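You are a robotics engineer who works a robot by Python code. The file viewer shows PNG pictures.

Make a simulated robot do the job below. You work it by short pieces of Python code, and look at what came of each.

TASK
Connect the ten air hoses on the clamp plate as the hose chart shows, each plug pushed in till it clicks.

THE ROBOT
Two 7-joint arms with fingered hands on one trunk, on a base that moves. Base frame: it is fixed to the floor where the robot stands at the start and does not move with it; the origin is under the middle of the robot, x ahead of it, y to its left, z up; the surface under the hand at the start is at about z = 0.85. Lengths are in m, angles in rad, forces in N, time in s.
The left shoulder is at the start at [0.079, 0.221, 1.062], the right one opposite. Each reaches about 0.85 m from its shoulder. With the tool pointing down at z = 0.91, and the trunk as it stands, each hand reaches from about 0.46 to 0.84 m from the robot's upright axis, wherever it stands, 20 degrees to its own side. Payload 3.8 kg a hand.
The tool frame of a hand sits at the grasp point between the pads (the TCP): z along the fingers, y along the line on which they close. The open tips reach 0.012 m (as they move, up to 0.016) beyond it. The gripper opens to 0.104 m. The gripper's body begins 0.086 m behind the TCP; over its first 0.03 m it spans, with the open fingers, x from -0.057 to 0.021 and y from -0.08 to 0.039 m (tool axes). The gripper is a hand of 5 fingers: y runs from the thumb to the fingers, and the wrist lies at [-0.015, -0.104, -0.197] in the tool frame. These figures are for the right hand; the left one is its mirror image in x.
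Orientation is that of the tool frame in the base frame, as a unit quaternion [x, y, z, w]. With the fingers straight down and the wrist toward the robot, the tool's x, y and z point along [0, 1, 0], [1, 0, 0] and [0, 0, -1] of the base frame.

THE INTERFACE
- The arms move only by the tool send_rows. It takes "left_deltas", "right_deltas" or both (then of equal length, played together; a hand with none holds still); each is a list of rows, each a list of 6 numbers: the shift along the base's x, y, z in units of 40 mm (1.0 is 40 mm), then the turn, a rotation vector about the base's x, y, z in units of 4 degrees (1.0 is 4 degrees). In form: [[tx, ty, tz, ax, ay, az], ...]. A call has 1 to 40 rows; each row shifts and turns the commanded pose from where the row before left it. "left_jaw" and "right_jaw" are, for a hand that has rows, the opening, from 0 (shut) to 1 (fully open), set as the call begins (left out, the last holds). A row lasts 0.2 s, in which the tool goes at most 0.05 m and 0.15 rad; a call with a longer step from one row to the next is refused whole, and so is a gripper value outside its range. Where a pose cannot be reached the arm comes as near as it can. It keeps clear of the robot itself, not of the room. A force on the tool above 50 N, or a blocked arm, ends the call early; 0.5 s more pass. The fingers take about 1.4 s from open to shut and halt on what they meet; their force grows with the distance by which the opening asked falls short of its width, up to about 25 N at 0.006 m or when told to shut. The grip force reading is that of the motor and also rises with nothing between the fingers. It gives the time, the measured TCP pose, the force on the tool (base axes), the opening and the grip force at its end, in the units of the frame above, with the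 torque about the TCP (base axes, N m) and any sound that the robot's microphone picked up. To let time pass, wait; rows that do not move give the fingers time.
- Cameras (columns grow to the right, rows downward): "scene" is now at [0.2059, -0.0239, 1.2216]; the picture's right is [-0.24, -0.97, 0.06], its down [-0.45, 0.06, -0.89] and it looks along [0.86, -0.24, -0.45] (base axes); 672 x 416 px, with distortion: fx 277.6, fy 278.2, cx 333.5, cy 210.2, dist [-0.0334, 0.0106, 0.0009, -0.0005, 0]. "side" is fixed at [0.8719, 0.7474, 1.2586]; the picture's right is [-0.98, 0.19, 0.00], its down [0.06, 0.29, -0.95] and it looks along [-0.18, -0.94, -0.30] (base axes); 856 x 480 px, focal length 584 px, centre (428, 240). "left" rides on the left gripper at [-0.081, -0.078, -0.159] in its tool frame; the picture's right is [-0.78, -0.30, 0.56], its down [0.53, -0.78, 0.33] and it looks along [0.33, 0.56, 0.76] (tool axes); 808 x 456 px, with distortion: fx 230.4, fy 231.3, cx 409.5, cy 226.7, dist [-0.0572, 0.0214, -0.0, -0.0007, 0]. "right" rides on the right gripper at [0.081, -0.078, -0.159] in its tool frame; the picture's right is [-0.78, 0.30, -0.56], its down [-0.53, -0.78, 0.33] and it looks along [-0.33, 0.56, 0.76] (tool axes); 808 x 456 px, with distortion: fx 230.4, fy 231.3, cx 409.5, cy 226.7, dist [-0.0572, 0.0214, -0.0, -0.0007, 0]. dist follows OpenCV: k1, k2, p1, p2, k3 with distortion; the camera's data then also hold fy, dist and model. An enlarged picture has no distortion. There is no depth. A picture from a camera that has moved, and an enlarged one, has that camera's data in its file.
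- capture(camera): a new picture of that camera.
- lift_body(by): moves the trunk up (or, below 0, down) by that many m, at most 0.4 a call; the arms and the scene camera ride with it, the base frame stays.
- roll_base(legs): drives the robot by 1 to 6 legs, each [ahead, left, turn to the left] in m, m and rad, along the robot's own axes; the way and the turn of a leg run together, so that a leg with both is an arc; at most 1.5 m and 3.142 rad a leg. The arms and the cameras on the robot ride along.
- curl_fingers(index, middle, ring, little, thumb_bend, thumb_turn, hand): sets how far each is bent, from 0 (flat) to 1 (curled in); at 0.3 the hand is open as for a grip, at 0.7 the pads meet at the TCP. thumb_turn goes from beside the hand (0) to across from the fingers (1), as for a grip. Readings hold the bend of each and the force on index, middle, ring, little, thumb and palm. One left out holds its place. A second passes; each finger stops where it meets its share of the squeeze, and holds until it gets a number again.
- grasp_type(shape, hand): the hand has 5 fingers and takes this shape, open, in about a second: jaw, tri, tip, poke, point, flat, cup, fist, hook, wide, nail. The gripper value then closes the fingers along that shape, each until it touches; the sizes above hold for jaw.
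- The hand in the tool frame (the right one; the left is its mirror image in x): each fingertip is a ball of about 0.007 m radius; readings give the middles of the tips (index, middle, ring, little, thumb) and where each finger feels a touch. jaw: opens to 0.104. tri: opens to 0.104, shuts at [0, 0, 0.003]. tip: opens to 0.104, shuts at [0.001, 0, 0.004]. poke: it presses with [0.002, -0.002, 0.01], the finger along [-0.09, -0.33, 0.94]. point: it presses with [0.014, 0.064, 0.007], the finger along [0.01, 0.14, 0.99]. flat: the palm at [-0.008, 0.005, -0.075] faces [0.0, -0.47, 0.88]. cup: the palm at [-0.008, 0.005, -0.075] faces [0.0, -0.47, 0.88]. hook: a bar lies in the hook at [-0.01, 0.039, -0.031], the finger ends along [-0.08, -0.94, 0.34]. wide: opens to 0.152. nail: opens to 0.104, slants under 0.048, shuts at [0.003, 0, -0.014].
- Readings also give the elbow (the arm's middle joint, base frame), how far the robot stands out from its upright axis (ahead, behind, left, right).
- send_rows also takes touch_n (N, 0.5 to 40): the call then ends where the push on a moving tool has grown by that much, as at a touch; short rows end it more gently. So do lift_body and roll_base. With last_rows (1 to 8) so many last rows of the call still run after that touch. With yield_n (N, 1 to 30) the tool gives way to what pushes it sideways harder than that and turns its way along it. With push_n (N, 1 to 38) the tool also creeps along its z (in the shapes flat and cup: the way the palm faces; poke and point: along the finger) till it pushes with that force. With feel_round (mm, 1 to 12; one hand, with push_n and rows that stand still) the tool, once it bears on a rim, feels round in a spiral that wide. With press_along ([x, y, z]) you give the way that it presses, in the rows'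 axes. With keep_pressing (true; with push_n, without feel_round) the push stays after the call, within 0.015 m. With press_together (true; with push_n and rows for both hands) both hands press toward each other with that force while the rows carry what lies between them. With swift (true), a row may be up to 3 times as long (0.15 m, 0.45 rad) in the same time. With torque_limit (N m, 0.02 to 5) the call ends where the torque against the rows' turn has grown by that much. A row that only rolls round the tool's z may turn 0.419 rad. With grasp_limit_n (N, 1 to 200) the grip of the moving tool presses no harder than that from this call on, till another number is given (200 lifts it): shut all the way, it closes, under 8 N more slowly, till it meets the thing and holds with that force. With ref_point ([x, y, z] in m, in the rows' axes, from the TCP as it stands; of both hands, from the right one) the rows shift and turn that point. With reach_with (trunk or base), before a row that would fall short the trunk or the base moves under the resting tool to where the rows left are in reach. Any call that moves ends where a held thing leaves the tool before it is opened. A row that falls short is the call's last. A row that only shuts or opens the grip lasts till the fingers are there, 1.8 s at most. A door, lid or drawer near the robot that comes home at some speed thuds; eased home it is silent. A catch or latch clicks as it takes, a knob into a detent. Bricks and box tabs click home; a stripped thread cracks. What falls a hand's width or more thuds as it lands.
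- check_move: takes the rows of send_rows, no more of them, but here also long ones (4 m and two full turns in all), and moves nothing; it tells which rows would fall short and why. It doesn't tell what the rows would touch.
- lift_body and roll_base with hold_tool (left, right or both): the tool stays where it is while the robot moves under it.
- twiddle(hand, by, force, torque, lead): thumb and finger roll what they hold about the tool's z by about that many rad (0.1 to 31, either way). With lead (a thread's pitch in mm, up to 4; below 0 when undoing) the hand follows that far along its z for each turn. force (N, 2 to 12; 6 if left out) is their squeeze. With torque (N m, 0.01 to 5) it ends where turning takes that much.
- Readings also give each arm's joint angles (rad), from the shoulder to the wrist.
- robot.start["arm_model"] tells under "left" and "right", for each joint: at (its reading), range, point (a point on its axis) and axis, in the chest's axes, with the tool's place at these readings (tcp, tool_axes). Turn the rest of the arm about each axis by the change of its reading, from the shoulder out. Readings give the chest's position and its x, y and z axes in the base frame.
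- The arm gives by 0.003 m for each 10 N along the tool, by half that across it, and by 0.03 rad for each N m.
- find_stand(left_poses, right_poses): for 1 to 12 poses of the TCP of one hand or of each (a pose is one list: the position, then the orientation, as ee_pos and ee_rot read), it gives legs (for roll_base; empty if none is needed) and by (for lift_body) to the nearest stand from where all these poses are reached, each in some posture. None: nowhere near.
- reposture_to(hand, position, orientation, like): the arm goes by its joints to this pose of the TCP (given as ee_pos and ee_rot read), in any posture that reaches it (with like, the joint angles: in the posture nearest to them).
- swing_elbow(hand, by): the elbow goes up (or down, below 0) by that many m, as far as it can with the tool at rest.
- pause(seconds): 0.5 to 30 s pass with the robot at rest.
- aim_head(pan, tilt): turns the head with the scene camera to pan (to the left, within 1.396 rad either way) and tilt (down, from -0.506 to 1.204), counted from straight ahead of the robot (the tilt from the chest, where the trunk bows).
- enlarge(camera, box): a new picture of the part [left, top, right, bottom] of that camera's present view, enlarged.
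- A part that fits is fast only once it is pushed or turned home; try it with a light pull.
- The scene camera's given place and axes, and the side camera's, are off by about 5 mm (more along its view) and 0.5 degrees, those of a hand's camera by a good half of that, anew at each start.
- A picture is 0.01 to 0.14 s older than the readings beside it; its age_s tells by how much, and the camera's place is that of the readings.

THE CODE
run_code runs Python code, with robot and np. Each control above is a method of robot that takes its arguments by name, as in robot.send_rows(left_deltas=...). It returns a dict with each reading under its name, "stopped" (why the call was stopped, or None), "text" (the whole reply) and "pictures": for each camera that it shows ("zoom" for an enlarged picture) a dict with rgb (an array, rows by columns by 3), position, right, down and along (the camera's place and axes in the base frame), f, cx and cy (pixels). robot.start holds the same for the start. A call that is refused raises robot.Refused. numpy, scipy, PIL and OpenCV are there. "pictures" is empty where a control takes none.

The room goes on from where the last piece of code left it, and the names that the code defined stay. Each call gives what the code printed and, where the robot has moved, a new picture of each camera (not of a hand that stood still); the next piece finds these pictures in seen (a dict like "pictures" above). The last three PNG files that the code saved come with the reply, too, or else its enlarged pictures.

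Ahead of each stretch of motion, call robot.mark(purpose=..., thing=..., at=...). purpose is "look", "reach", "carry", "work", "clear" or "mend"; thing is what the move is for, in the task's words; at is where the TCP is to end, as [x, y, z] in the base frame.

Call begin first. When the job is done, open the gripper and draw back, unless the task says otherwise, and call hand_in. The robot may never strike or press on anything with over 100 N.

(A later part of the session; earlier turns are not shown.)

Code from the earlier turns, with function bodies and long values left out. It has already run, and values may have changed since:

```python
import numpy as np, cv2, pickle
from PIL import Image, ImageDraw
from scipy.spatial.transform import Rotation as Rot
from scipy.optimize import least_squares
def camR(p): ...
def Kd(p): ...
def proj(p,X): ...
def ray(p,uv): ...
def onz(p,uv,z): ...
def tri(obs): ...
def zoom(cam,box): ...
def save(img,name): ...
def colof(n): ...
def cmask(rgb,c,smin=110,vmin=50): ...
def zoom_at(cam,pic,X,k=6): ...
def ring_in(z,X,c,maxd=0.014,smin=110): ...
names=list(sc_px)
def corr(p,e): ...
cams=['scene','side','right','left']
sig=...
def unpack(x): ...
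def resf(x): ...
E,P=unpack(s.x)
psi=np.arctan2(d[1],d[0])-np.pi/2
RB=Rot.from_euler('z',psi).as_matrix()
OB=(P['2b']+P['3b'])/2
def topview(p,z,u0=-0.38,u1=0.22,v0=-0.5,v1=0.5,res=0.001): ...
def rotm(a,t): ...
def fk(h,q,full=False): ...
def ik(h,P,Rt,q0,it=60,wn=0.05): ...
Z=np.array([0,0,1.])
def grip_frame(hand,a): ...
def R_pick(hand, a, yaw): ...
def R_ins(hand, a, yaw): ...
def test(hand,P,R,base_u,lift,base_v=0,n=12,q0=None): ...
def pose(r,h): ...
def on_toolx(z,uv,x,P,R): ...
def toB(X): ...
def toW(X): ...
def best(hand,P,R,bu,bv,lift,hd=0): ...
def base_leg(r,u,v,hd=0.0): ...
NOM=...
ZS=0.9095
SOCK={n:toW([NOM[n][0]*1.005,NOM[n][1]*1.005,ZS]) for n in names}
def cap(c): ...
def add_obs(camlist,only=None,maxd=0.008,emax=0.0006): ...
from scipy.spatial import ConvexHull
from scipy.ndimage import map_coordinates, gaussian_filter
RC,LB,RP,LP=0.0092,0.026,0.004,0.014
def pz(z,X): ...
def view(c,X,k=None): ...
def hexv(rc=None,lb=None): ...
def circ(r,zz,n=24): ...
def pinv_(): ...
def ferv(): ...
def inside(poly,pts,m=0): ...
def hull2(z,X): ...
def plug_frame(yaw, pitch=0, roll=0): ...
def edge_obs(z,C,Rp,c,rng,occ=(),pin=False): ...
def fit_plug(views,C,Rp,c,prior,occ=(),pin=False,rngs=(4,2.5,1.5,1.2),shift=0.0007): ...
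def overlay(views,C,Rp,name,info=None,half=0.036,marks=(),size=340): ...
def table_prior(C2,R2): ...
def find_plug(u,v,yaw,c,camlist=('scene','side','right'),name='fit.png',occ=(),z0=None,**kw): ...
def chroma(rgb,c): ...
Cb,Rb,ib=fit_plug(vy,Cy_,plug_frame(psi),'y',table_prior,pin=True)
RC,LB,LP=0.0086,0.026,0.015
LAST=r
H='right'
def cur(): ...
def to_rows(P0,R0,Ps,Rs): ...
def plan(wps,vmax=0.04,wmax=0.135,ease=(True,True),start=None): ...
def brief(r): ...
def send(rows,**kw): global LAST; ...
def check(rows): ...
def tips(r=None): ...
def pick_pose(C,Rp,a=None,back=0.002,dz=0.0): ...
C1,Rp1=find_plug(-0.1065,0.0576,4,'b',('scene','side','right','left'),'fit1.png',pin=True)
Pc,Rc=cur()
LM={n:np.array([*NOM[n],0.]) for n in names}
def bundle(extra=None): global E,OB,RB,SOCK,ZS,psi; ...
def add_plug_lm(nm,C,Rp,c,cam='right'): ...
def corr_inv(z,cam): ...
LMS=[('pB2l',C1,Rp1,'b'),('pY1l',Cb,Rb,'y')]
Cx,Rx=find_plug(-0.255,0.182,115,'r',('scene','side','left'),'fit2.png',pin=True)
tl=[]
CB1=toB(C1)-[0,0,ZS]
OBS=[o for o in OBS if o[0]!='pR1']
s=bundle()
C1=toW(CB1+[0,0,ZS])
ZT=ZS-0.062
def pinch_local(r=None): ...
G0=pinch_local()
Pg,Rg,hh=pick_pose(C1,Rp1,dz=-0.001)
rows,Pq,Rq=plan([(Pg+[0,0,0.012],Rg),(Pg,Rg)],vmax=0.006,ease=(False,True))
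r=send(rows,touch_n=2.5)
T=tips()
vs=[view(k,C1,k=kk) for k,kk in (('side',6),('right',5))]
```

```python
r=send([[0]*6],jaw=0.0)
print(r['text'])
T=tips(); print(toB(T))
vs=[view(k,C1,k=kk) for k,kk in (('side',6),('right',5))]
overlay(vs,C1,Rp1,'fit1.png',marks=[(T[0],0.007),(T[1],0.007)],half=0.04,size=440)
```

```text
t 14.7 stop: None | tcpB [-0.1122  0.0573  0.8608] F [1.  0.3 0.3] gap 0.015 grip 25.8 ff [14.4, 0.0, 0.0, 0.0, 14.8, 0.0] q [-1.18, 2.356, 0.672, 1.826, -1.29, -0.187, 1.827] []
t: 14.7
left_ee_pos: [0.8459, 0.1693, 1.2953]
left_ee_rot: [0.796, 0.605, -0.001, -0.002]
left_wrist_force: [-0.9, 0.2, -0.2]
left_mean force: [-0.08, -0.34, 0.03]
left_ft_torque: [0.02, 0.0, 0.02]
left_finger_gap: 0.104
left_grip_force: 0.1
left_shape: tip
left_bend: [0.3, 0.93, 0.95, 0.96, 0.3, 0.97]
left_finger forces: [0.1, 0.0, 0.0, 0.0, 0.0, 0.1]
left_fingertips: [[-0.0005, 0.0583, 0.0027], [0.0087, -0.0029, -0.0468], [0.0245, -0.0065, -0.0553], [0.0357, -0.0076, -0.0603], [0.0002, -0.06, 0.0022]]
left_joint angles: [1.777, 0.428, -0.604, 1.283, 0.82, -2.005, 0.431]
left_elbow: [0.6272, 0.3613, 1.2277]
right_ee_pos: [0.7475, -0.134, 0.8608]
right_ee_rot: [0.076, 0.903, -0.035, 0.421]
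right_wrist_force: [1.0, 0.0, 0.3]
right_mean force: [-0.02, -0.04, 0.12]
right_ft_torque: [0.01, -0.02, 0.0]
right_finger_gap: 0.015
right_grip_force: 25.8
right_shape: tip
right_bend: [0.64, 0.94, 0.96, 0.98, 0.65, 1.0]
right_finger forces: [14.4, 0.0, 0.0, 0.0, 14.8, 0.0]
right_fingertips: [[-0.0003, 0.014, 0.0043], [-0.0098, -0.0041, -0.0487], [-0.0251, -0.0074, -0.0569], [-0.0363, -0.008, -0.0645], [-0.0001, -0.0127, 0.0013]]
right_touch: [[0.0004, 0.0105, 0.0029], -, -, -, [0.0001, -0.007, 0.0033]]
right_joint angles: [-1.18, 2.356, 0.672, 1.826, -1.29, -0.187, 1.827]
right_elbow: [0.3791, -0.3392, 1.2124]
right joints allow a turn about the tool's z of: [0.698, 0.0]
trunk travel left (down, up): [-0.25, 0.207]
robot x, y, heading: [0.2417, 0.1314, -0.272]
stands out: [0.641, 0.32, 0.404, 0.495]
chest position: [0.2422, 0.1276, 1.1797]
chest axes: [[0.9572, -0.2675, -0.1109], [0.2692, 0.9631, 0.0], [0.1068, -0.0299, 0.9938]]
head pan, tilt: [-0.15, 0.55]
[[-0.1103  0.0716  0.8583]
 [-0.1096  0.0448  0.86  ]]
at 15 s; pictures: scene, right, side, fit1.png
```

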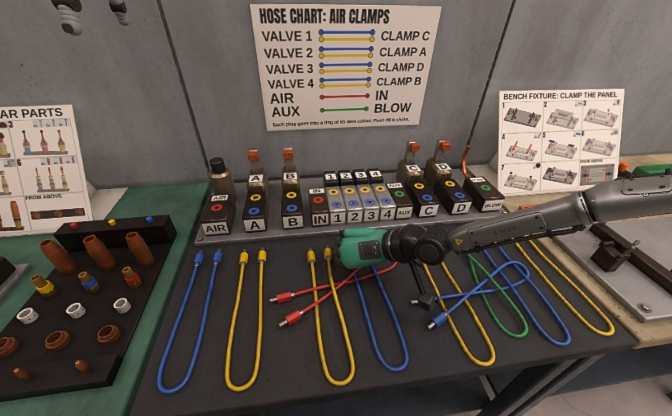

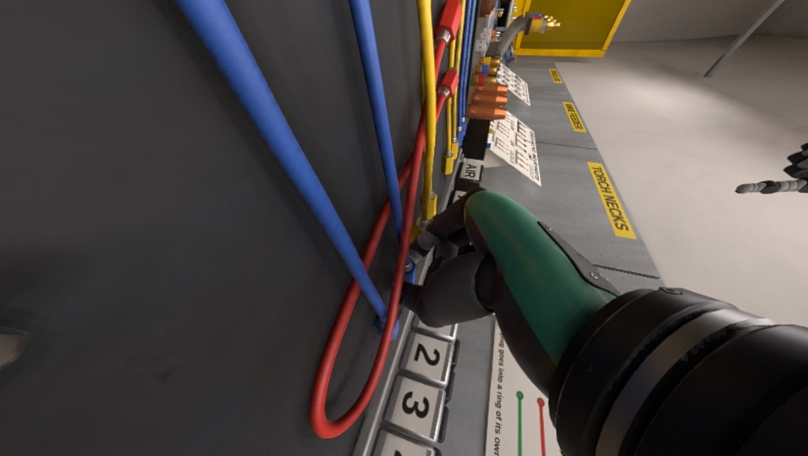

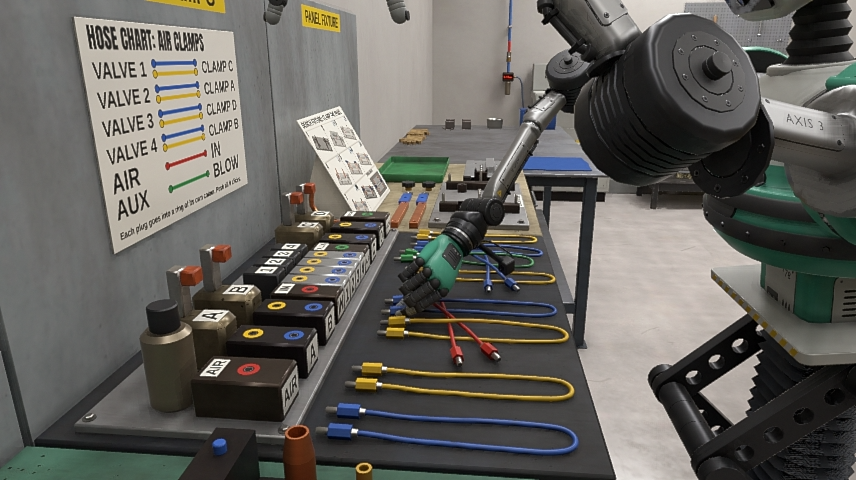

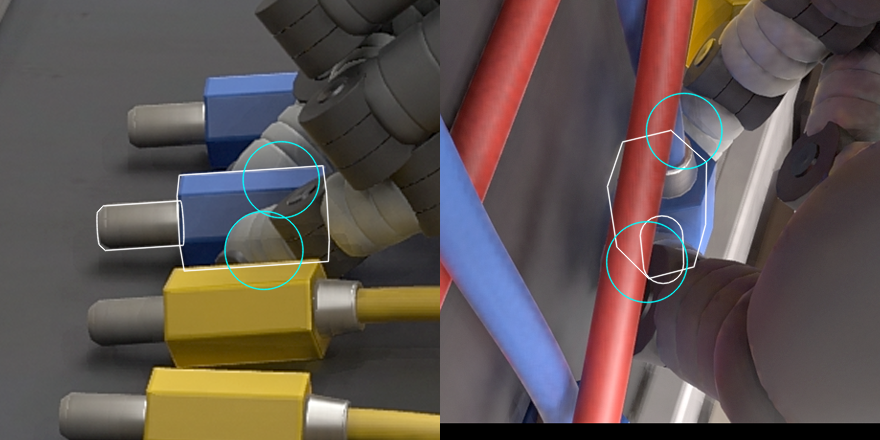

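```python
CMD=None
def in_hand(C,Rp,r=None):
    P_,R_=pose(r or LAST,H); return (C-P_)@R_,R_.T@Rp
def ins_pose(n,Cl,Rl,yaw,h):
    """tool pose that holds the plug upright over socket n, pin tip h above the top"""
    e3=Rl[:,2]; e2=np.array([0,1.,0])-e3*e3[1]; e2/=np.linalg.norm(e2)
    w2=np.array([np.cos(psi+np.radians(yaw)),np.sin(psi+np.radians(yaw)),0])
    R_=np.c_[np.cross(w2,-Z),w2,-Z]@np.c_[np.cross(e2,e3),e2,e3].T
    return SOCK[n]+[0,0,h+LP+LB/2]-R_@Cl,R_
Cl,Rl=in_hand(C1,Rp1); print(Cl,Rl[:,2],np.degrees(np.arctan2(-Rl[0,2],Rl[2,2])))
Pc,Rc=cur()
for yaw in (0,-20,-40):
    Pi,Ri=ins_pose('1b',Cl,Rl,yaw,0.012)
    rows,Pq,Rq=plan([(Pc+[0,0,0.025],Rc),(toW(toB(Pc)+[0.025,0.002,0.085]),None),(toW(toB(Pi)+[-0.025,0,0.025]),None),(Pi,Ri)],vmax=0.02)
    c=check(rows)
```

```text
[-0.0015 -0.0006  0.0063] [-0.5912 -0.0047  0.8065] 36.23958022548945
20 rows: right hand would fall short: row 17, 18, 20 (row 17: joint 2, 7 at its end (1 is at the shoulder); short by 0.005 m and 0.07 rad; another posture of the arm reaches the last pose; with reach_with the robot looks for a place from which the rows are in reach)
right fingertips at the last pose, as now bent (base frame): [[0.871, -0.165, 0.954], [0.843, -0.197, 0.991], [0.835, -0.213, 0.989], [0.83, -0.225, 0.988], [0.846, -0.158, 0.956]]
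21 rows: every row is in reach
right fingertips at the last pose, as now bent (base frame): [[0.869, -0.169, 0.954], [0.831, -0.189, 0.991], [0.818, -0.202, 0.989], [0.81, -0.212, 0.988], [0.847, -0.155, 0.956]]
23 rows: every row is in reach
right fingertips at the last pose, as now bent (base frame): [[0.865, -0.173, 0.954], [0.823, -0.179, 0.991], [0.806, -0.186, 0.989], [0.795, -0.193, 0.987], [0.85, -0.152, 0.955]]
at 15 s; pictures: scene, side
```

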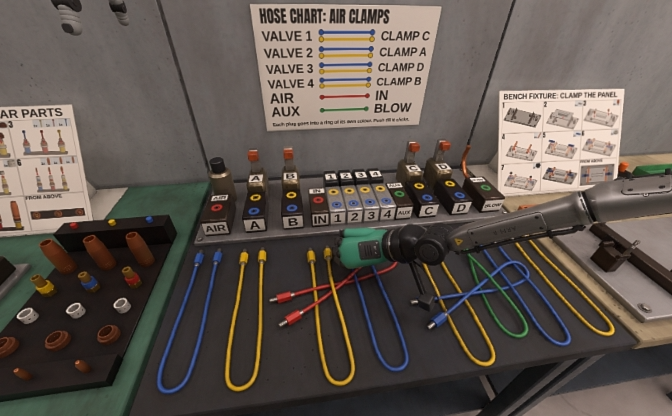

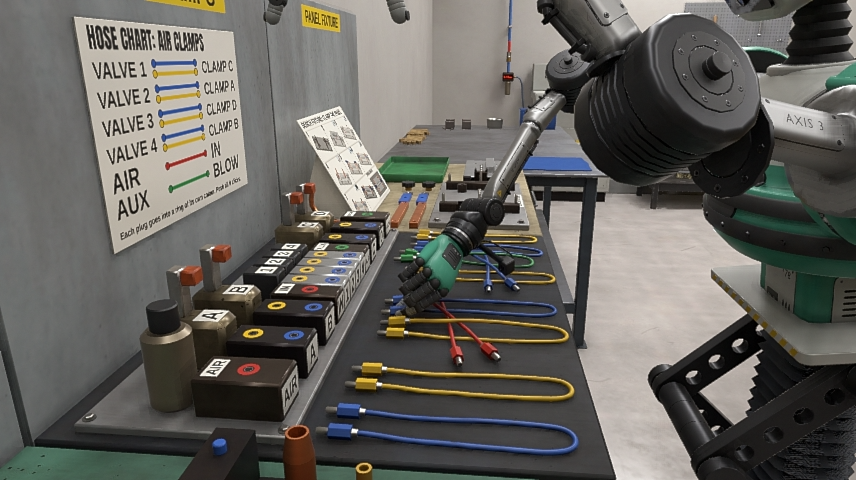

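```python
Pi,Ri=ins_pose('1b',Cl,Rl,-25,0.012)
rows,Pq,Rq=plan([(Pc+[0,0,0.025],Rc),(toW(toB(Pc)+[0.025,0.002,0.085]),None),(toW(toB(Pi)+[-0.025,0,0.025]),None),(Pi,Ri)],vmax=0.02)
robot.mark(purpose='carry',thing='blue hose plug to VALVE 1',at=Pi.tolist())
r=send(rows)
print(toB(cur()[0])-toB(Pi),Rot.from_matrix(cur()[1]@Ri.T).as_rotvec(),r.get('right_touch'),r['right_fingertips'])
def held_pred(Cl,Rl):
    P_,R_=cur(); return P_+R_@Cl,R_@Rl
Ch,Rh=held_pred(Cl,Rl); T=tips()
vs=[view(k,Ch+[0,0,-0.012]) for k in ('scene','side','right','left')]
overlay(vs,Ch,Rh,'fit1.png',marks=[(T[0],0.007),(T[1],0.007),(SOCK['1b'],0.004)],half=0.05,size=380)
```

```text
t 19.6 stop: None | tcpB [0.0019 0.0594 0.9575] F [ 0.   0.2 -0.2] gap 0.0121 grip 25.0 ff [22.3, 0.0, 0.0, 0.1, 22.5, 0.0] q [-1.079, 2.564, 0.819, 1.539, 0.965, -0.482, 2.169] []
[ 0.0025 -0.0011 -0.0002] [-0.0004  0.0055 -0.0011] [[0.0002, 0.0093, 0.0028], None, None, None, [-0.0011, -0.0062, 0.0019]] [[0.001, 0.0123, 0.0024], [-0.0072, -0.0036, -0.0587], [-0.0242, -0.0038, -0.0659], [-0.0365, -0.0056, -0.0714], [-0.0026, -0.0095, 0.0021]]
at 20 s; pictures: scene, right, side, fit1.png
```

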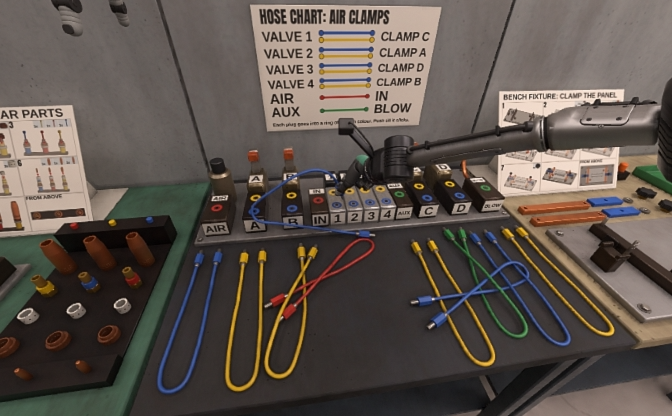

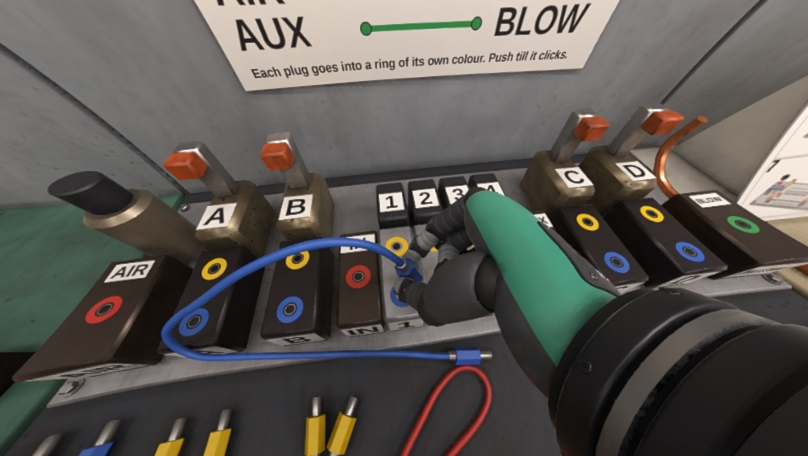

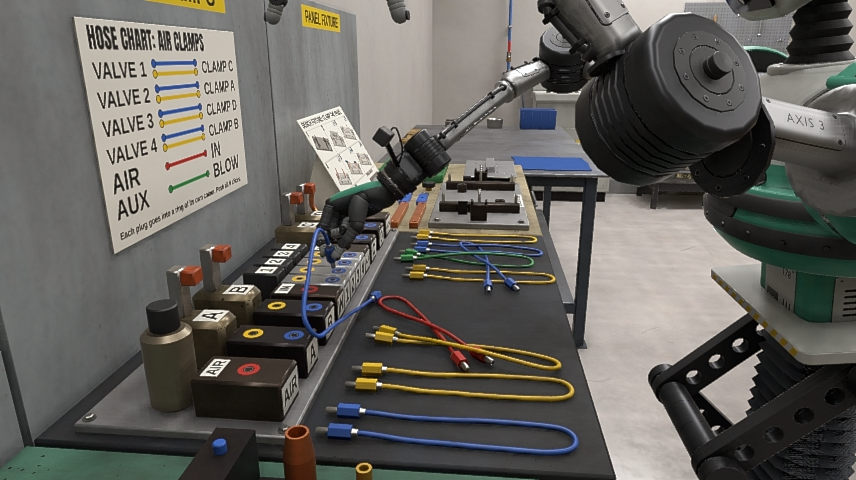

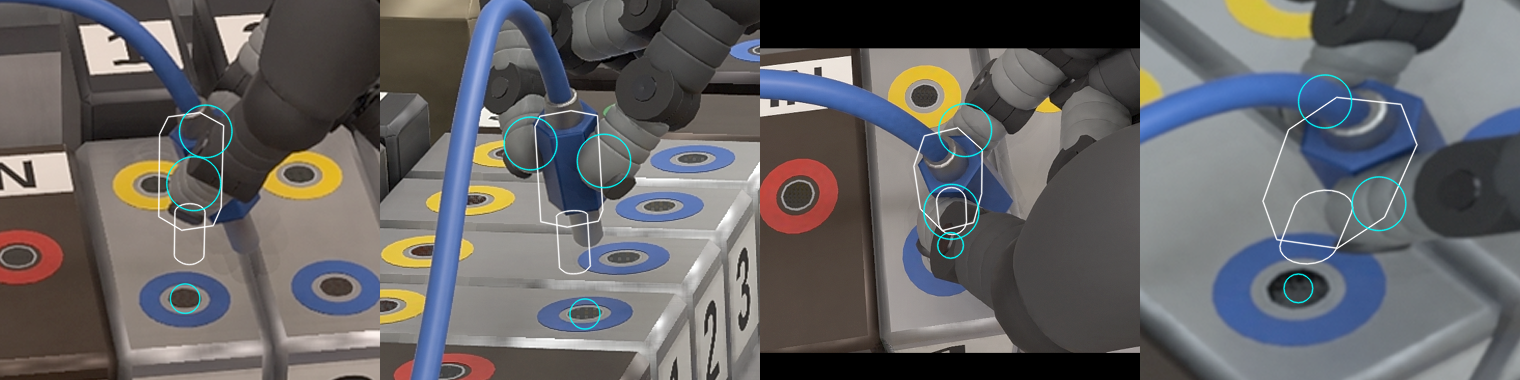

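```python
def finger_occ(r=None):
    r=r or LAST; P_,R_=pose(r,H); T=np.array(r[H+'_fingertips']); o=[]
    for a,b,ra,rb in ((T[0],np.array([0.006,0.033,-0.035]),0.0085,0.011),(T[4],np.array([0.002,-0.032,-0.035]),0.0095,0.013)):
        for s in np.linspace(0,1,8): o.append((P_+R_@(a+s*(b-a)),ra+s*(rb-ra)))
    return o
def touch_mid(r=None):
    r=r or LAST; t=r.get(H+'_touch')
    if t and t[0] is not None and t[4] is not None: return (np.array(t[0])+np.array(t[4]))/2
    return pinch_local(r)
def fit_held(c,a0,camlist=('scene','side','right','left'),name='fit1.png',marks=(),init=None,rolls=(0,30),show=True):
    P_,R_=cur(); g=P_+R_@touch_mid(); ey=R_[:,1]
    def prior(C2,R2):
        d=g-C2; dl=d@R2
        return np.r_[dl[0]/0.002,dl[1]/0.002,(dl[2]+0.003)/0.005,R2[:,2]@ey/0.15]
    vs=[z for z in (view(k,g+[0,0,-0.012]) for k in camlist) if z is not None]
    occ=finger_occ(); best_=None
    inits=[init] if init is not None else [(a,ro) for a in np.atleast_1d(a0) for ro in rolls]
    for it in inits:
        if init is not None: C0,R0=it
        else:
            Gf=grip_frame(H,np.radians(it[0])); R0=R_@np.c_[Gf[:,1],-Gf[:,0],Gf[:,2]]@Rot.from_euler('z',np.radians(it[1])).as_matrix(); C0=g+0.003*R0[:,2]
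        C_,Rp_,info=fit_plug(vs,C0,R0,c,prior,occ=[(o,ro_*0.9) for o,ro_ in occ],pin=True,rngs=(4,3,2,1.5,1.2))
        sc_=sum(info['n'])*(1.1-info['rms'])
        if best_ is None or sc_>best_[0]: best_=(sc_,C_,Rp_,info)
    _,C_,Rp_,info=best_
    if show: overlay(vs,C_,Rp_,name,info,half=0.042,marks=marks,size=360)
    Cl_,Rl_=in_hand(C_,Rp_); d=Rp_[:,2]@RB
    print('held: Cl',Cl_,'a %.1f side %.1f'%(np.degrees(np.arctan2(-Rl_[0,2],Rl_[2,2])),np.degrees(np.arcsin(Rl_[1,2]))),'axisB',d,'tipB',toB(C_+Rp_[:,2]*(LB/2+LP)),'grip at %.4f'%((g-C_)@Rp_[:,2]),info['n'],info['shift'],info['rms'])
    return C_,Rp_
Ch,Rh=fit_held('b',[60,68],marks=[(SOCK['1b'],0.004)])
z=zoom('side',[270,200,470,380]); z=zoom('scene',[230,140,420,260])
```

```text
held: Cl [-0.0048  0.0023  0.0018] a 53.8 side 5.2 axisB [-0.0464 -0.3145 -0.9481] tipB [0.0015 0.0471 0.9267] grip at -0.0032 [24, 22, 4, 21] [ 0.3 -0.1 -0.  -0.2 -0.1 -0.  -0.   0.2] 0.49
at 20 s; pictures: fit1.png
```

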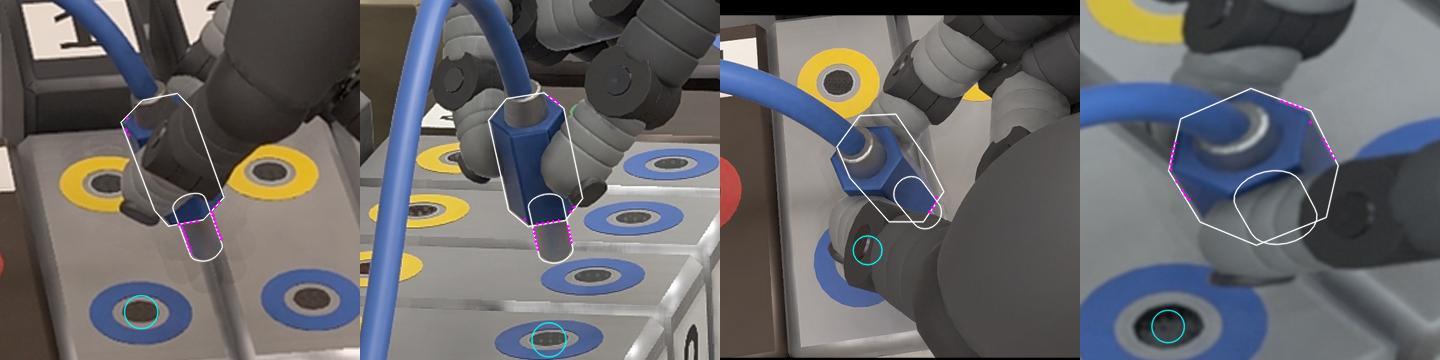

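```python
print(add_obs(['right'],maxd=0.005)); s=bundle()
def edge_obs(z,C,Rp,c,rng,occ=(),pin=False):
    out=[]; Vl=hexv(); uv=pz(z,C+Vl@Rp.T); hv=ConvexHull(uv).vertices; cen=uv.mean(0)
    dist=np.linalg.norm(C-z['position']); ppm=z['f']/dist/1000
    hp=hull2(z,C+pinv_()@Rp.T); hf=hull2(z,C+ferv()@Rp.T); hb=uv[hv]
    facing=(z['position']-C)@Rp[:,2]
    if 'ch'+c not in z: z['ch'+c]=chroma(z['rgb'],c)
    ch=z['ch'+c]; H_,W=ch.shape; ts=np.arange(-rng*ppm,rng*ppm+.01,0.5)
    if len(occ):
        O=np.array([o for o,_ in occ]); Od=np.linalg.norm(O-z['position'],axis=1); Ou=pz(z,O); Or=np.array([q for _,q in occ])*z['f']/Od
    def occl(p,X):
        if not len(occ): return False
        return bool(np.any((np.linalg.norm(Ou-p,axis=1)<Or)&(Od-0.004<np.linalg.norm(X-z['position']))))
    for i in range(len(hv)):
        a,b=hv[i],hv[(i+1)%len(hv)]; L=np.linalg.norm(uv[b]-uv[a]); t=(uv[b]-uv[a])/L; n=np.array([t[1],-t[0]])
        if n@(uv[a]-cen)<0: n=-n
        k=int(L/ppm/1.2)
        for s in (np.arange(k)+0.5)/max(k,1):
            if min(s,1-s)*L<0.8*ppm: continue
            p=uv[a]+s*(uv[b]-uv[a]); Xl=Vl[a]+s*(Vl[b]-Vl[a])
            if not(5<p[0]<W-5 and 5<p[1]<H_-5) or occl(p,C+Rp@Xl): continue
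            if inside(hp if facing>0 else hf,[p],0.8*ppm)[0]: continue
            pr=map_coordinates(ch,[p[1]+ts*n[1],p[0]+ts*n[0]],order=1,mode='nearest')
            g=-np.gradient(pr); j=np.argmax(g*np.exp(-(ts/(rng*ppm))**2*0.7))
            if j<2 or j>len(ts)-3: continue
            w=max(3,int(1.2*ppm)); lo=pr[min(j+w,len(ts)-1)]; hi=pr[max(j-w,0)]
            if hi-lo<0.10 or hi<0.16: continue
            j0,j1=max(j-3,0),min(j+4,len(ts)); gg=np.clip(g[j0:j1],0,None)**2; tj=(ts[j0:j1]*gg).sum()/gg.sum()
            out.append((Xl,p+tj*n,n,ppm,1.0))
    if pin:
        if 'gr' not in z: z['gr']=gaussian_filter(np.log(z['rgb'].astype(float)+20),(0.8,0.8,0))
        vl=(z['position']-C)@Rp; e=np.array([-vl[1],vl[0],0]); e/=np.linalg.norm(e); ts2=np.arange(-min(rng,1.2)*ppm,min(rng,1.2)*ppm+.01,0.5)
        smp=[(zz,RP,0.8) for zz in np.arange(LB/2+0.002,LB/2+LP-0.0015,0.0012)]+[(-LB/2-d_,0.005-d_/7,0.6) for d_ in np.arange(0.0012,0.0065,0.0012)]+[(-LB/2-d_,0.003,0.5) for d_ in (0.008,0.009,0.010)]
        for sg in (1,-1):
            for zz,rr,wt in smp:
                Xl=sg*e*rr+[0,0,zz]; p=pz(z,C+Rp@Xl)[0]; t=pz(z,C+Rp@(Xl+[0,0,.001]))[0]-p; t/=np.linalg.norm(t); n=np.array([t[1],-t[0]])
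                if not(5<p[0]<W-5 and 5<p[1]<H_-5) or occl(p,C+Rp@Xl) or (facing*zz<0 and inside(hb,[p],0.8*ppm)[0]): continue
                if n@(p-pz(z,C+Rp@[0,0,zz])[0])<0: n=-n
                pr=np.array([map_coordinates(z['gr'][...,k_],[p[1]+ts2*n[1],p[0]+ts2*n[0]],order=1,mode='nearest') for k_ in range(3)])
                if zz<0: pr=pr-pr.mean(0)*0.8
                g=np.linalg.norm(np.gradient(pr,axis=1),axis=0); j=np.argmax(g)
                if j<1 or j>len(ts2)-2 or g[j]<0.03: continue
                out.append((Xl,p+ts2[j]*n,n,ppm,wt))
    return out
Ch,Rh=fit_held('b',[55,62],marks=[(SOCK['1b'],0.004)],rolls=(0,20,40))
```

```text
9
rms 0.5928353689007022 OB [ 0.8396 -0.2187  0.    ] ZS 0.9110804386701703 psi -16.210983900910627 sd [0.0005 0.0002 0.0005 0.0005]
scene [ 0.0016  0.0037 -0.0038 -0.006  -0.0015  0.0059]
side [ 0.0026 -0.0009  0.0047 -0.0026 -0.0024 -0.0015]
right [-0.     -0.0028  0.0032 -0.0034 -0.0037  0.0045]
left [-0.0013 -0.0018 -0.0048 -0.0103  0.0019 -0.002 ]
held: Cl [-0.0042  0.0017  0.0033] a 54.3 side 6.2 axisB [-0.0341 -0.3287 -0.9438] tipB [0.002  0.0463 0.9259] grip at -0.0036 [35, 46, 28, 39] [-0.2 -0.   0.2 -0.3  0.   0.2  0.  -0.1] 0.63
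at 20 s; pictures: fit1.png
```

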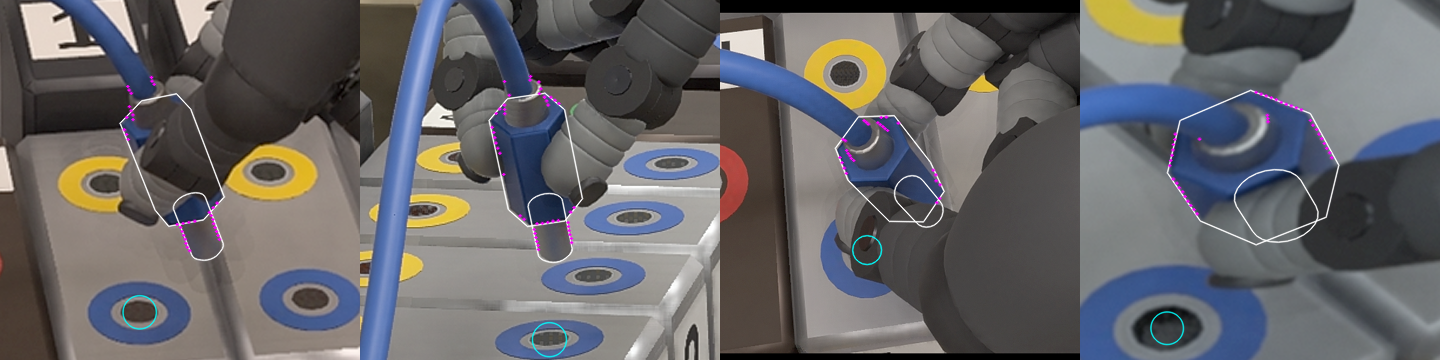

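```python
def a_of(Rl): return np.degrees(np.arctan2(-Rl[0,2],Rl[2,2]))
def ins_R(Rl,yaw,a_hand=None):
    e3=Rl[:,2].copy()
    if a_hand is not None:
        e3=rotm([0,1,0],np.radians(a_of(Rl)-a_hand))@e3
    e2=np.array([0,1.,0])-e3*e3[1]; e2/=np.linalg.norm(e2)
    w2=np.array([np.cos(psi+np.radians(yaw)),np.sin(psi+np.radians(yaw)),0])
    return np.c_[np.cross(w2,-Z),w2,-Z]@np.c_[np.cross(e2,e3),e2,e3].T
Cl,Rl=in_hand(Ch,Rh); tipl=Cl+Rl[:,2]*(LB/2+LP)
Ri=ins_R(Rl,-25,46); print((Ri@Rl[:,2])@RB)
Pi=SOCK['1b']+[0,0,0.003]-Ri@tipl
rows,Pq,Rq=plan([(Pi,Ri)],vmax=0.008,wmax=0.06); c=check(rows)
if 'every row' in c['text']:
    r=send(rows); print(toB(cur()[0])-toB(Pi),Rot.from_matrix(cur()[1]@Ri.T).as_rotvec())
    Ch,Rh=fit_held('b',0,init=held_pred(Cl,Rl),marks=[(SOCK['1b'],0.004)])
```

```text
[-0.0597 -0.1306 -0.9896]
6 rows: every row is in reach
right fingertips at the last pose, as now bent (base frame): [[0.869, -0.159, 0.944], [0.827, -0.189, 0.981], [0.814, -0.201, 0.975], [0.804, -0.208, 0.97], [0.85, -0.145, 0.946]]
t 21.7 stop: None | tcpB [-0.0009  0.067   0.9459] F [-1.2  0.4  0.2] gap 0.0121 grip 25.4 ff [22.0, 0.1, 0.0, 0.0, 22.0, 0.1] q [-1.178, 2.498, 0.89, 1.52, 0.916, -0.351, 2.272] []
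[-0.0018 -0.0006 -0.0014] [ 0.001  -0.0039 -0.002 ]
held: Cl [-0.0029  0.0025  0.0032] a 54.4 side 5.6 axisB [-0.0661 -0.1259 -0.9898] tipB [-0.0008  0.0629  0.9136] grip at -0.0034 [34, 54, 26, 42] [ 0.1 -0.   0.1 -0.1 -0.2  0.1  0.  -0.1] 0.69
at 23 s; pictures: scene, right, side, fit1.png
```

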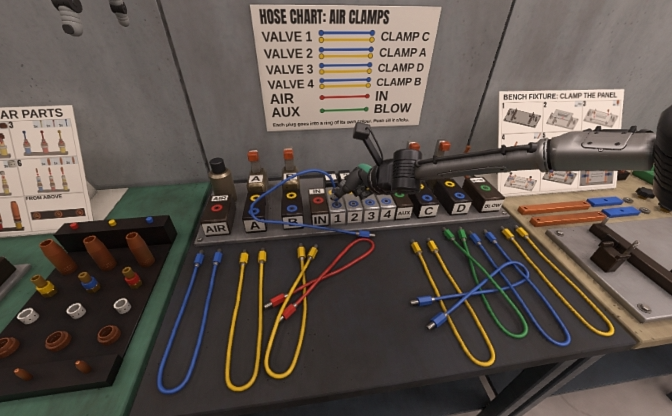

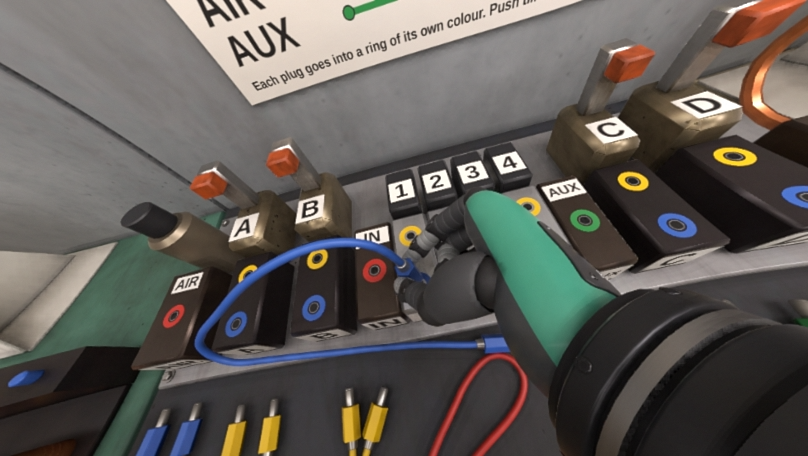

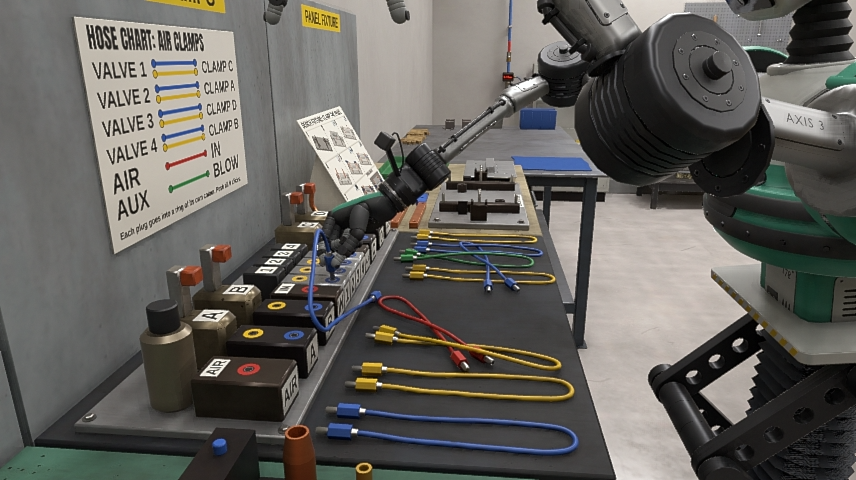

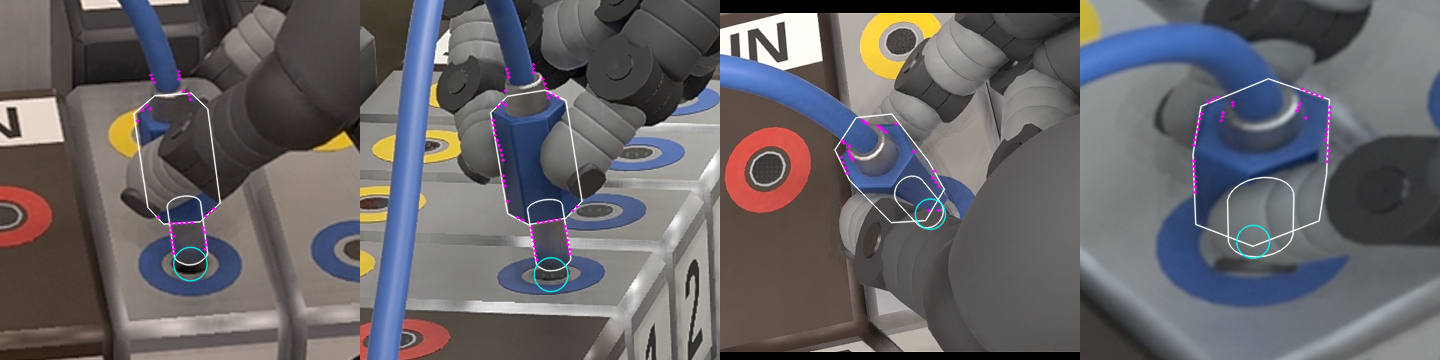

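```python
def feed_rows(n,Ch,Rh,depth,step=0.002):
    Pc,Rc=cur(); d=Rh[:,2]; L=LB/2+LP; g=Pc+Rc@touch_mid(); Lg=(Ch+d*L-g)@d; gp=Ch+d*L-d*Lg
    S=SOCK[n]; tip0=Ch+d*L; h0=tip0[2]-S[2]; Ps=[]
    N=int(np.ceil((h0+depth)/step))
    for h in np.linspace(h0,-depth,N+1)[1:]:
        k=np.clip((h0-h)/max(h0-0.0005,0.001),0,1); xy=tip0[:2]+(S[:2]-tip0[:2])*k
        f=np.clip((-h-0.002)/0.005,0,1); dd=d*(1-f)+(-Z)*f; dd/=np.linalg.norm(dd)
        Ps.append(Pc+(np.r_[xy,S[2]+h]-dd*Lg)-gp)
    return to_rows(Pc,Rc,Ps,[Rc]*len(Ps)),Ps
rows,Ps=feed_rows('1b',Ch,Rh,0.009); print(toB(np.array(Ps)))
robot.mark(purpose='work',thing='push blue plug into VALVE 1',at=(Ps[-1]-[0,0,0.006]).tolist())
Cl,Rl=in_hand(Ch,Rh)
r=send(rows+[[0]*6]*2,touch_n=7); print(r.get('right_mean force'),r['right_ft_torque'],r.get('right_touch'))
Ch,Rh=fit_held('b',0,init=held_pred(Cl,Rl),marks=[(SOCK['1b'],0.004)])
```

```text
[[-0.0002  0.0671  0.944 ]
 [-0.0001  0.0671  0.9421]
 [-0.0006  0.0661  0.9403]
 [-0.0014  0.0646  0.9385]
 [-0.0022  0.0631  0.9366]
 [-0.0022  0.0631  0.9347]]
t 24.4 stop: None | tcpB [-0.0014  0.0669  0.9378] F [3.  0.1 5. ] gap 0.0122 grip 25.3 ff [24.2, 0.0, 0.1, 0.1, 22.0, 0.0] q [-1.178, 2.505, 0.862, 1.518, 0.846, -0.33, 2.351] []
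[2.7, 0.0, 4.16] [-0.07, -0.08, 0.0] [[0.0005, 0.009, 0.0028], None, None, None, [-0.0006, -0.0056, 0.0017]]
held: Cl [-0.0035  0.0029  0.0018] a 49.7 side 5.5 axisB [-0.0316 -0.0518 -0.9982] tipB [-0.0005  0.0634  0.9058] grip at -0.0025 [30, 41, 27, 42] [ 0.  -0.1  0.2 -0.3  0.2  0.2 -0.2  0. ] 0.7
at 25 s; pictures: scene, right, side, fit1.png
```

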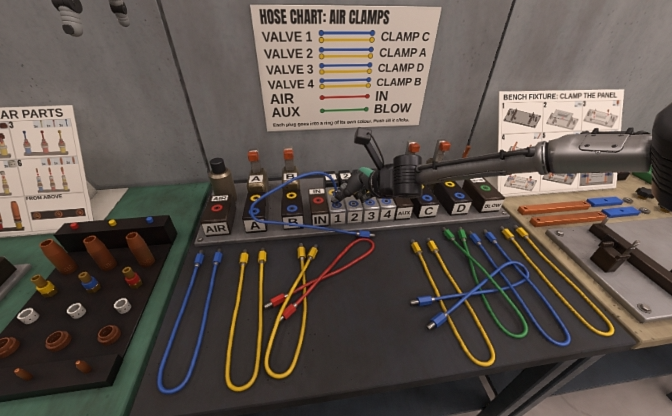

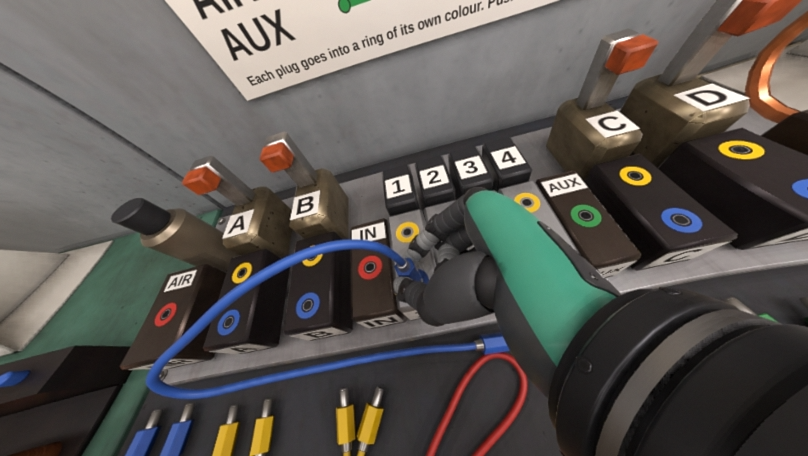

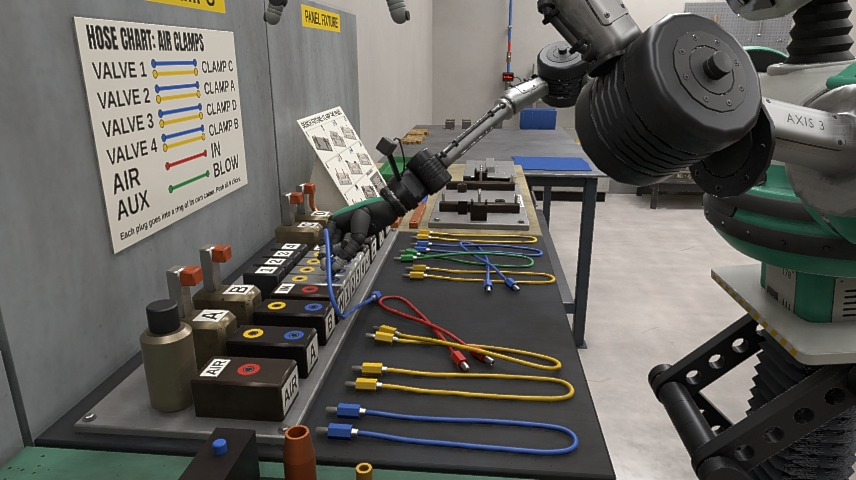

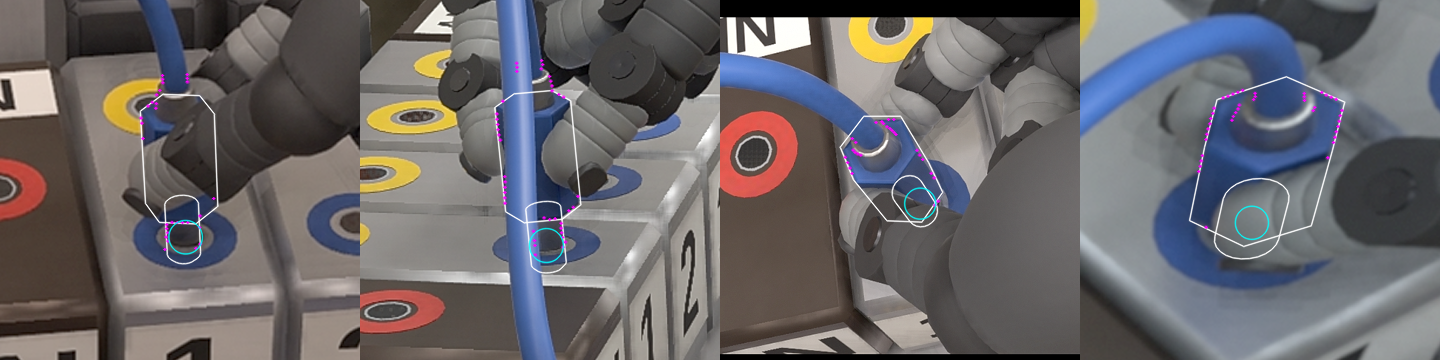

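```python
Cl,Rl=in_hand(Ch,Rh)
def lin(dB,n): 
    d=RB@np.array(dB,float)/n/0.04; return [[float(d[0]),float(d[1]),float(d[2]),0,0,0]]*n
r=send(lin([0.0003,-0.0005,-0.003],2)+lin([0,0,-0.008],5)+[[0]*6]*2,touch_n=18); print(r['text'])
Ch,Rh=fit_held('b',0,init=held_pred(Cl,Rl),marks=[(SOCK['1b'],0.004)])
```

```text
t 26.6 stop: None | tcpB [-0.0005  0.0631  0.9314] F [ 1.9 -0.7 12.8] gap 0.0125 grip 25.1 ff [24.9, 0.0, 0.1, 0.0, 23.6, 0.1] q [-1.171, 2.527, 0.815, 1.504, 0.764, -0.297, 2.461] []
t: 26.6
left_ee_pos: [0.8451, 0.1701, 1.2969]
left_ee_rot: [0.796, 0.605, -0.001, -0.001]
left_wrist_force: [0.0, -0.1, 0.1]
left_mean force: [-0.03, 0.27, 0.1]
left_ft_torque: [-0.02, 0.0, 0.0]
left_finger_gap: 0.104
left_grip_force: 0.0
left_shape: tip
left_bend: [0.3, 0.93, 0.95, 0.96, 0.3, 0.97]
left_finger forces: [0.1, 0.0, 0.1, 0.0, 0.1, 0.1]
left_fingertips: [[-0.0005, 0.0583, 0.0027], [0.0087, -0.0029, -0.0468], [0.0245, -0.0065, -0.0553], [0.0357, -0.0076, -0.0603], [0.0002, -0.06, 0.0022]]
left_joint angles: [1.773, 0.428, -0.604, 1.285, 0.82, -2.005, 0.431]
left_elbow: [0.6272, 0.3613, 1.2277]
right_ee_pos: [0.8567, -0.158, 0.9314]
right_ee_rot: [0.843, 0.36, 0.342, -0.205]
right_wrist_force: [1.6, -1.2, 12.8]
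right_mean force: [1.99, -0.53, 12.93]
right_ft_torque: [-0.02, -0.1, -0.02]
right_finger_gap: 0.0125
right_grip_force: 25.1
right_shape: tip
right_bend: [0.67, 1.0, 1.0, 1.0, 0.67, 1.0]
right_finger forces: [24.9, 0.0, 0.1, 0.0, 23.6, 0.1]
right_fingertips: [[0.0008, 0.0122, 0.0035], [-0.0072, -0.0036, -0.0587], [-0.0242, -0.0038, -0.0659], [-0.0365, -0.0056, -0.0714], [0.0011, -0.0115, 0.0019]]
right_touch: [[0.0014, 0.0087, 0.0032], -, -, -, [0.0011, -0.0063, 0.0022]]
right_joint angles: [-1.171, 2.527, 0.815, 1.504, 0.764, -0.297, 2.461]
right_elbow: [0.418, -0.3084, 1.2285]
right joints allow a turn about the tool's z of: [0.175, 0.0]
trunk travel left (down, up): [-0.25, 0.207]
robot x, y, heading: [0.2417, 0.1314, -0.272]
stands out: [0.705, 0.32, 0.404, 0.452]
chest position: [0.2403, 0.1283, 1.1805]
chest axes: [[0.9574, -0.2676, -0.1087], [0.2692, 0.9631, -0.0002], [0.1047, -0.029, 0.9941]]
head pan, tilt: [-0.15, 0.55]
held: Cl [-0.0006  0.0026  0.0024] a 51.9 side 12.7 axisB [ 0.074  -0.1309 -0.9886] tipB [0.0042 0.0596 0.9013] grip at -0.0016 [15, 37, 27, 38] [ 0.6 -0.1  0.3 -0.3  0.1 -0.1 -0.4  0.3] 0.75
at 27 s; pictures: scene, right, side, fit1.png
```

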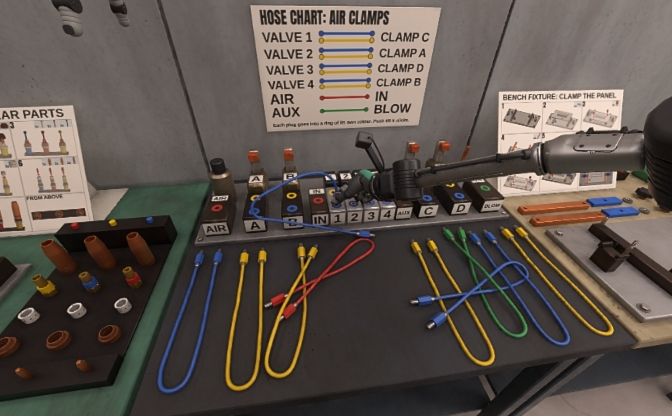

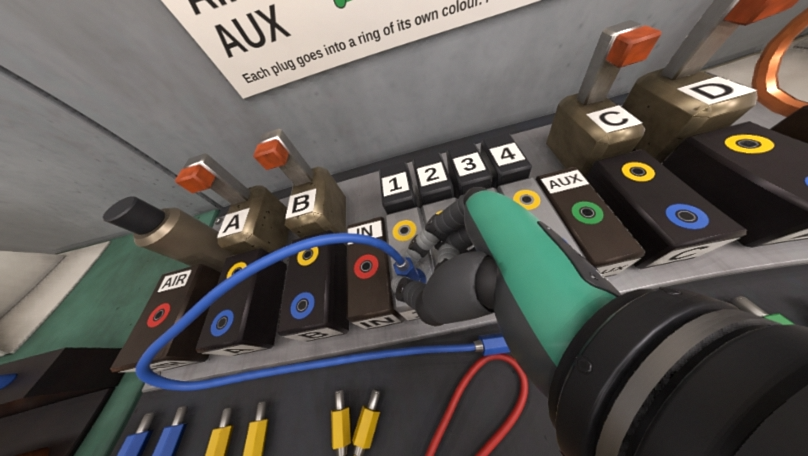

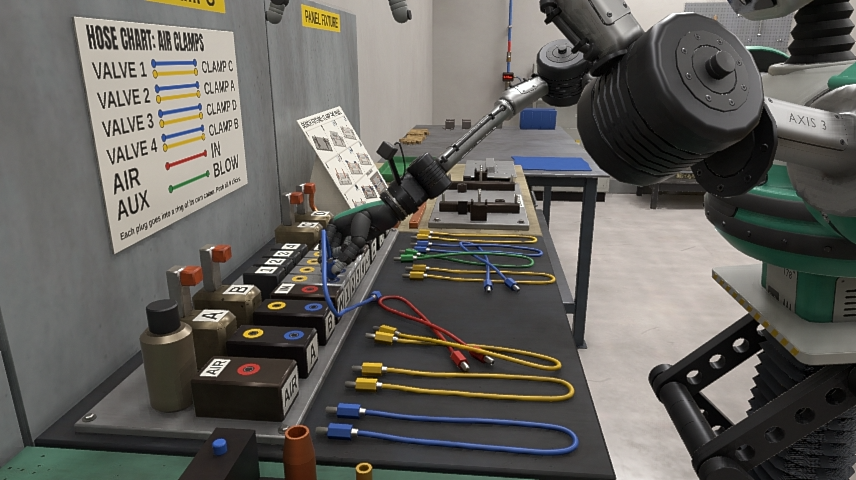

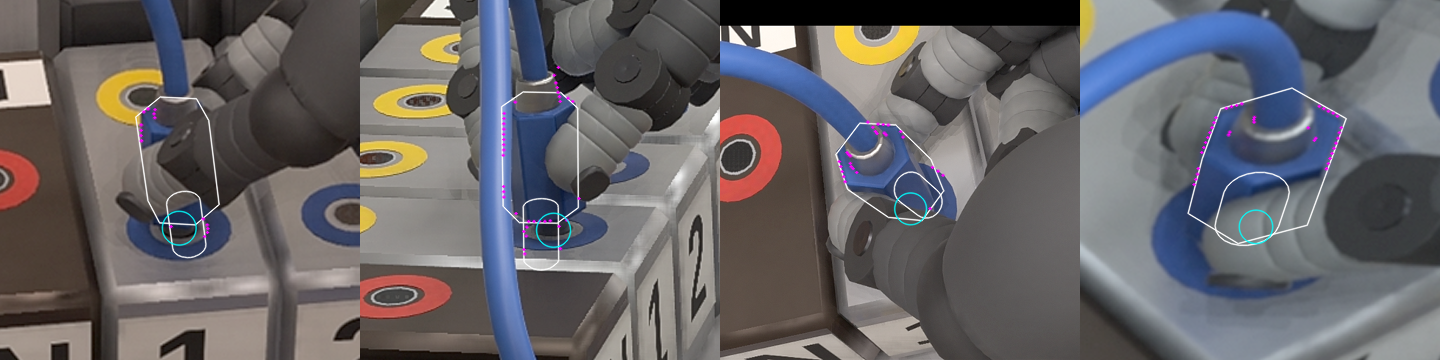

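```python
def gap_view(n,name='fit1.png',camlist=('scene','side','left')):
    C_=SOCK[n]+[0,0,LB/2]; vs=[z for z in (view(k,C_) for k in camlist) if z is not None]; tiles=[]
    for z in vs:
        c0=pz(z,C_-[0,0,0.004])[0]; size=380; k=size/(2*0.032*z['f']/np.linalg.norm(C_-z['position']))
        M=np.array([[k,0,size/2-k*c0[0]],[0,k,size/2-k*c0[1]]]); im=cv2.warpAffine(z['rgb'],M,(size,size),flags=cv2.INTER_CUBIC)
        tiles.append((255*(im/255.)**0.7).astype(np.uint8))
    save(np.hstack(tiles),name)
r=send(lin([0.0005,0,-0.008],5)+[[0]*6]*2,touch_n=15); print([l for l in r['text'].split('\n') if not l.startswith('left')])
gap_view('1b')
```

```text
t 28.2 stop: None | tcpB [-0.0008  0.0638  0.9267] F [-0.6 -1.5 16.6] gap 0.0125 grip 25.1 ff [24.8, 0.0, 0.0, 0.0, 25.7, 0.0] q [-1.166, 2.55, 0.782, 1.494, 0.703, -0.278, 2.545] []
['t: 28.2', 'right_ee_pos: [0.8566, -0.1572, 0.9267]', 'right_ee_rot: [0.843, 0.36, 0.343, -0.205]', 'right_wrist_force: [-1.0, -1.3, 16.6]', 'right_mean force: [-1.18, -1.4, 16.25]', 'right_ft_torque: [0.0, -0.11, 0.0]', 'right_finger_gap: 0.0125', 'right_grip_force: 25.1', 'right_shape: tip', 'right_bend: [0.67, 1.0, 1.0, 1.0, 0.67, 1.0]', 'right_finger forces: [24.8, 0.0, 0.0, 0.0, 25.7, 0.0]', 'right_fingertips: [[0.0008, 0.0122, 0.0035], [-0.0072, -0.0036, -0.0587], [-0.0242, -0.0038, -0.0659], [-0.0365, -0.0056, -0.0714], [0.0029, -0.011, 0.0019]]', 'right_touch: [[0.0014, 0.009, 0.0029], -, -, -, [0.0013, -0.0061, 0.0019]]', 'right_joint angles: [-1.166, 2.55, 0.782, 1.494, 0.703, -0.278, 2.545]', 'right_elbow: [0.4223, -0.3022, 1.232]', "right joints allow a turn about the tool's z of: [0.0, 0.0]", 'trunk travel left (down, up): [-0.25, 0.207]', 'robot x, y, heading: [0.2416, 0.1314, -0.272]', 'stands out: [0.705, 0.32, 0.404,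 0.447]', 'chest position: [0.2393, 0.1278, 1.1805]', 'chest axes: [[0.9574, -0.2678, -0.1079], [0.2694, 0.963, 0.0], [0.1039, -0.029, 0.9942]]', 'head pan, tilt: [-0.15, 0.55]', 'heard: snap']
at 28 s; pictures: scene, right, side, fit1.png
```

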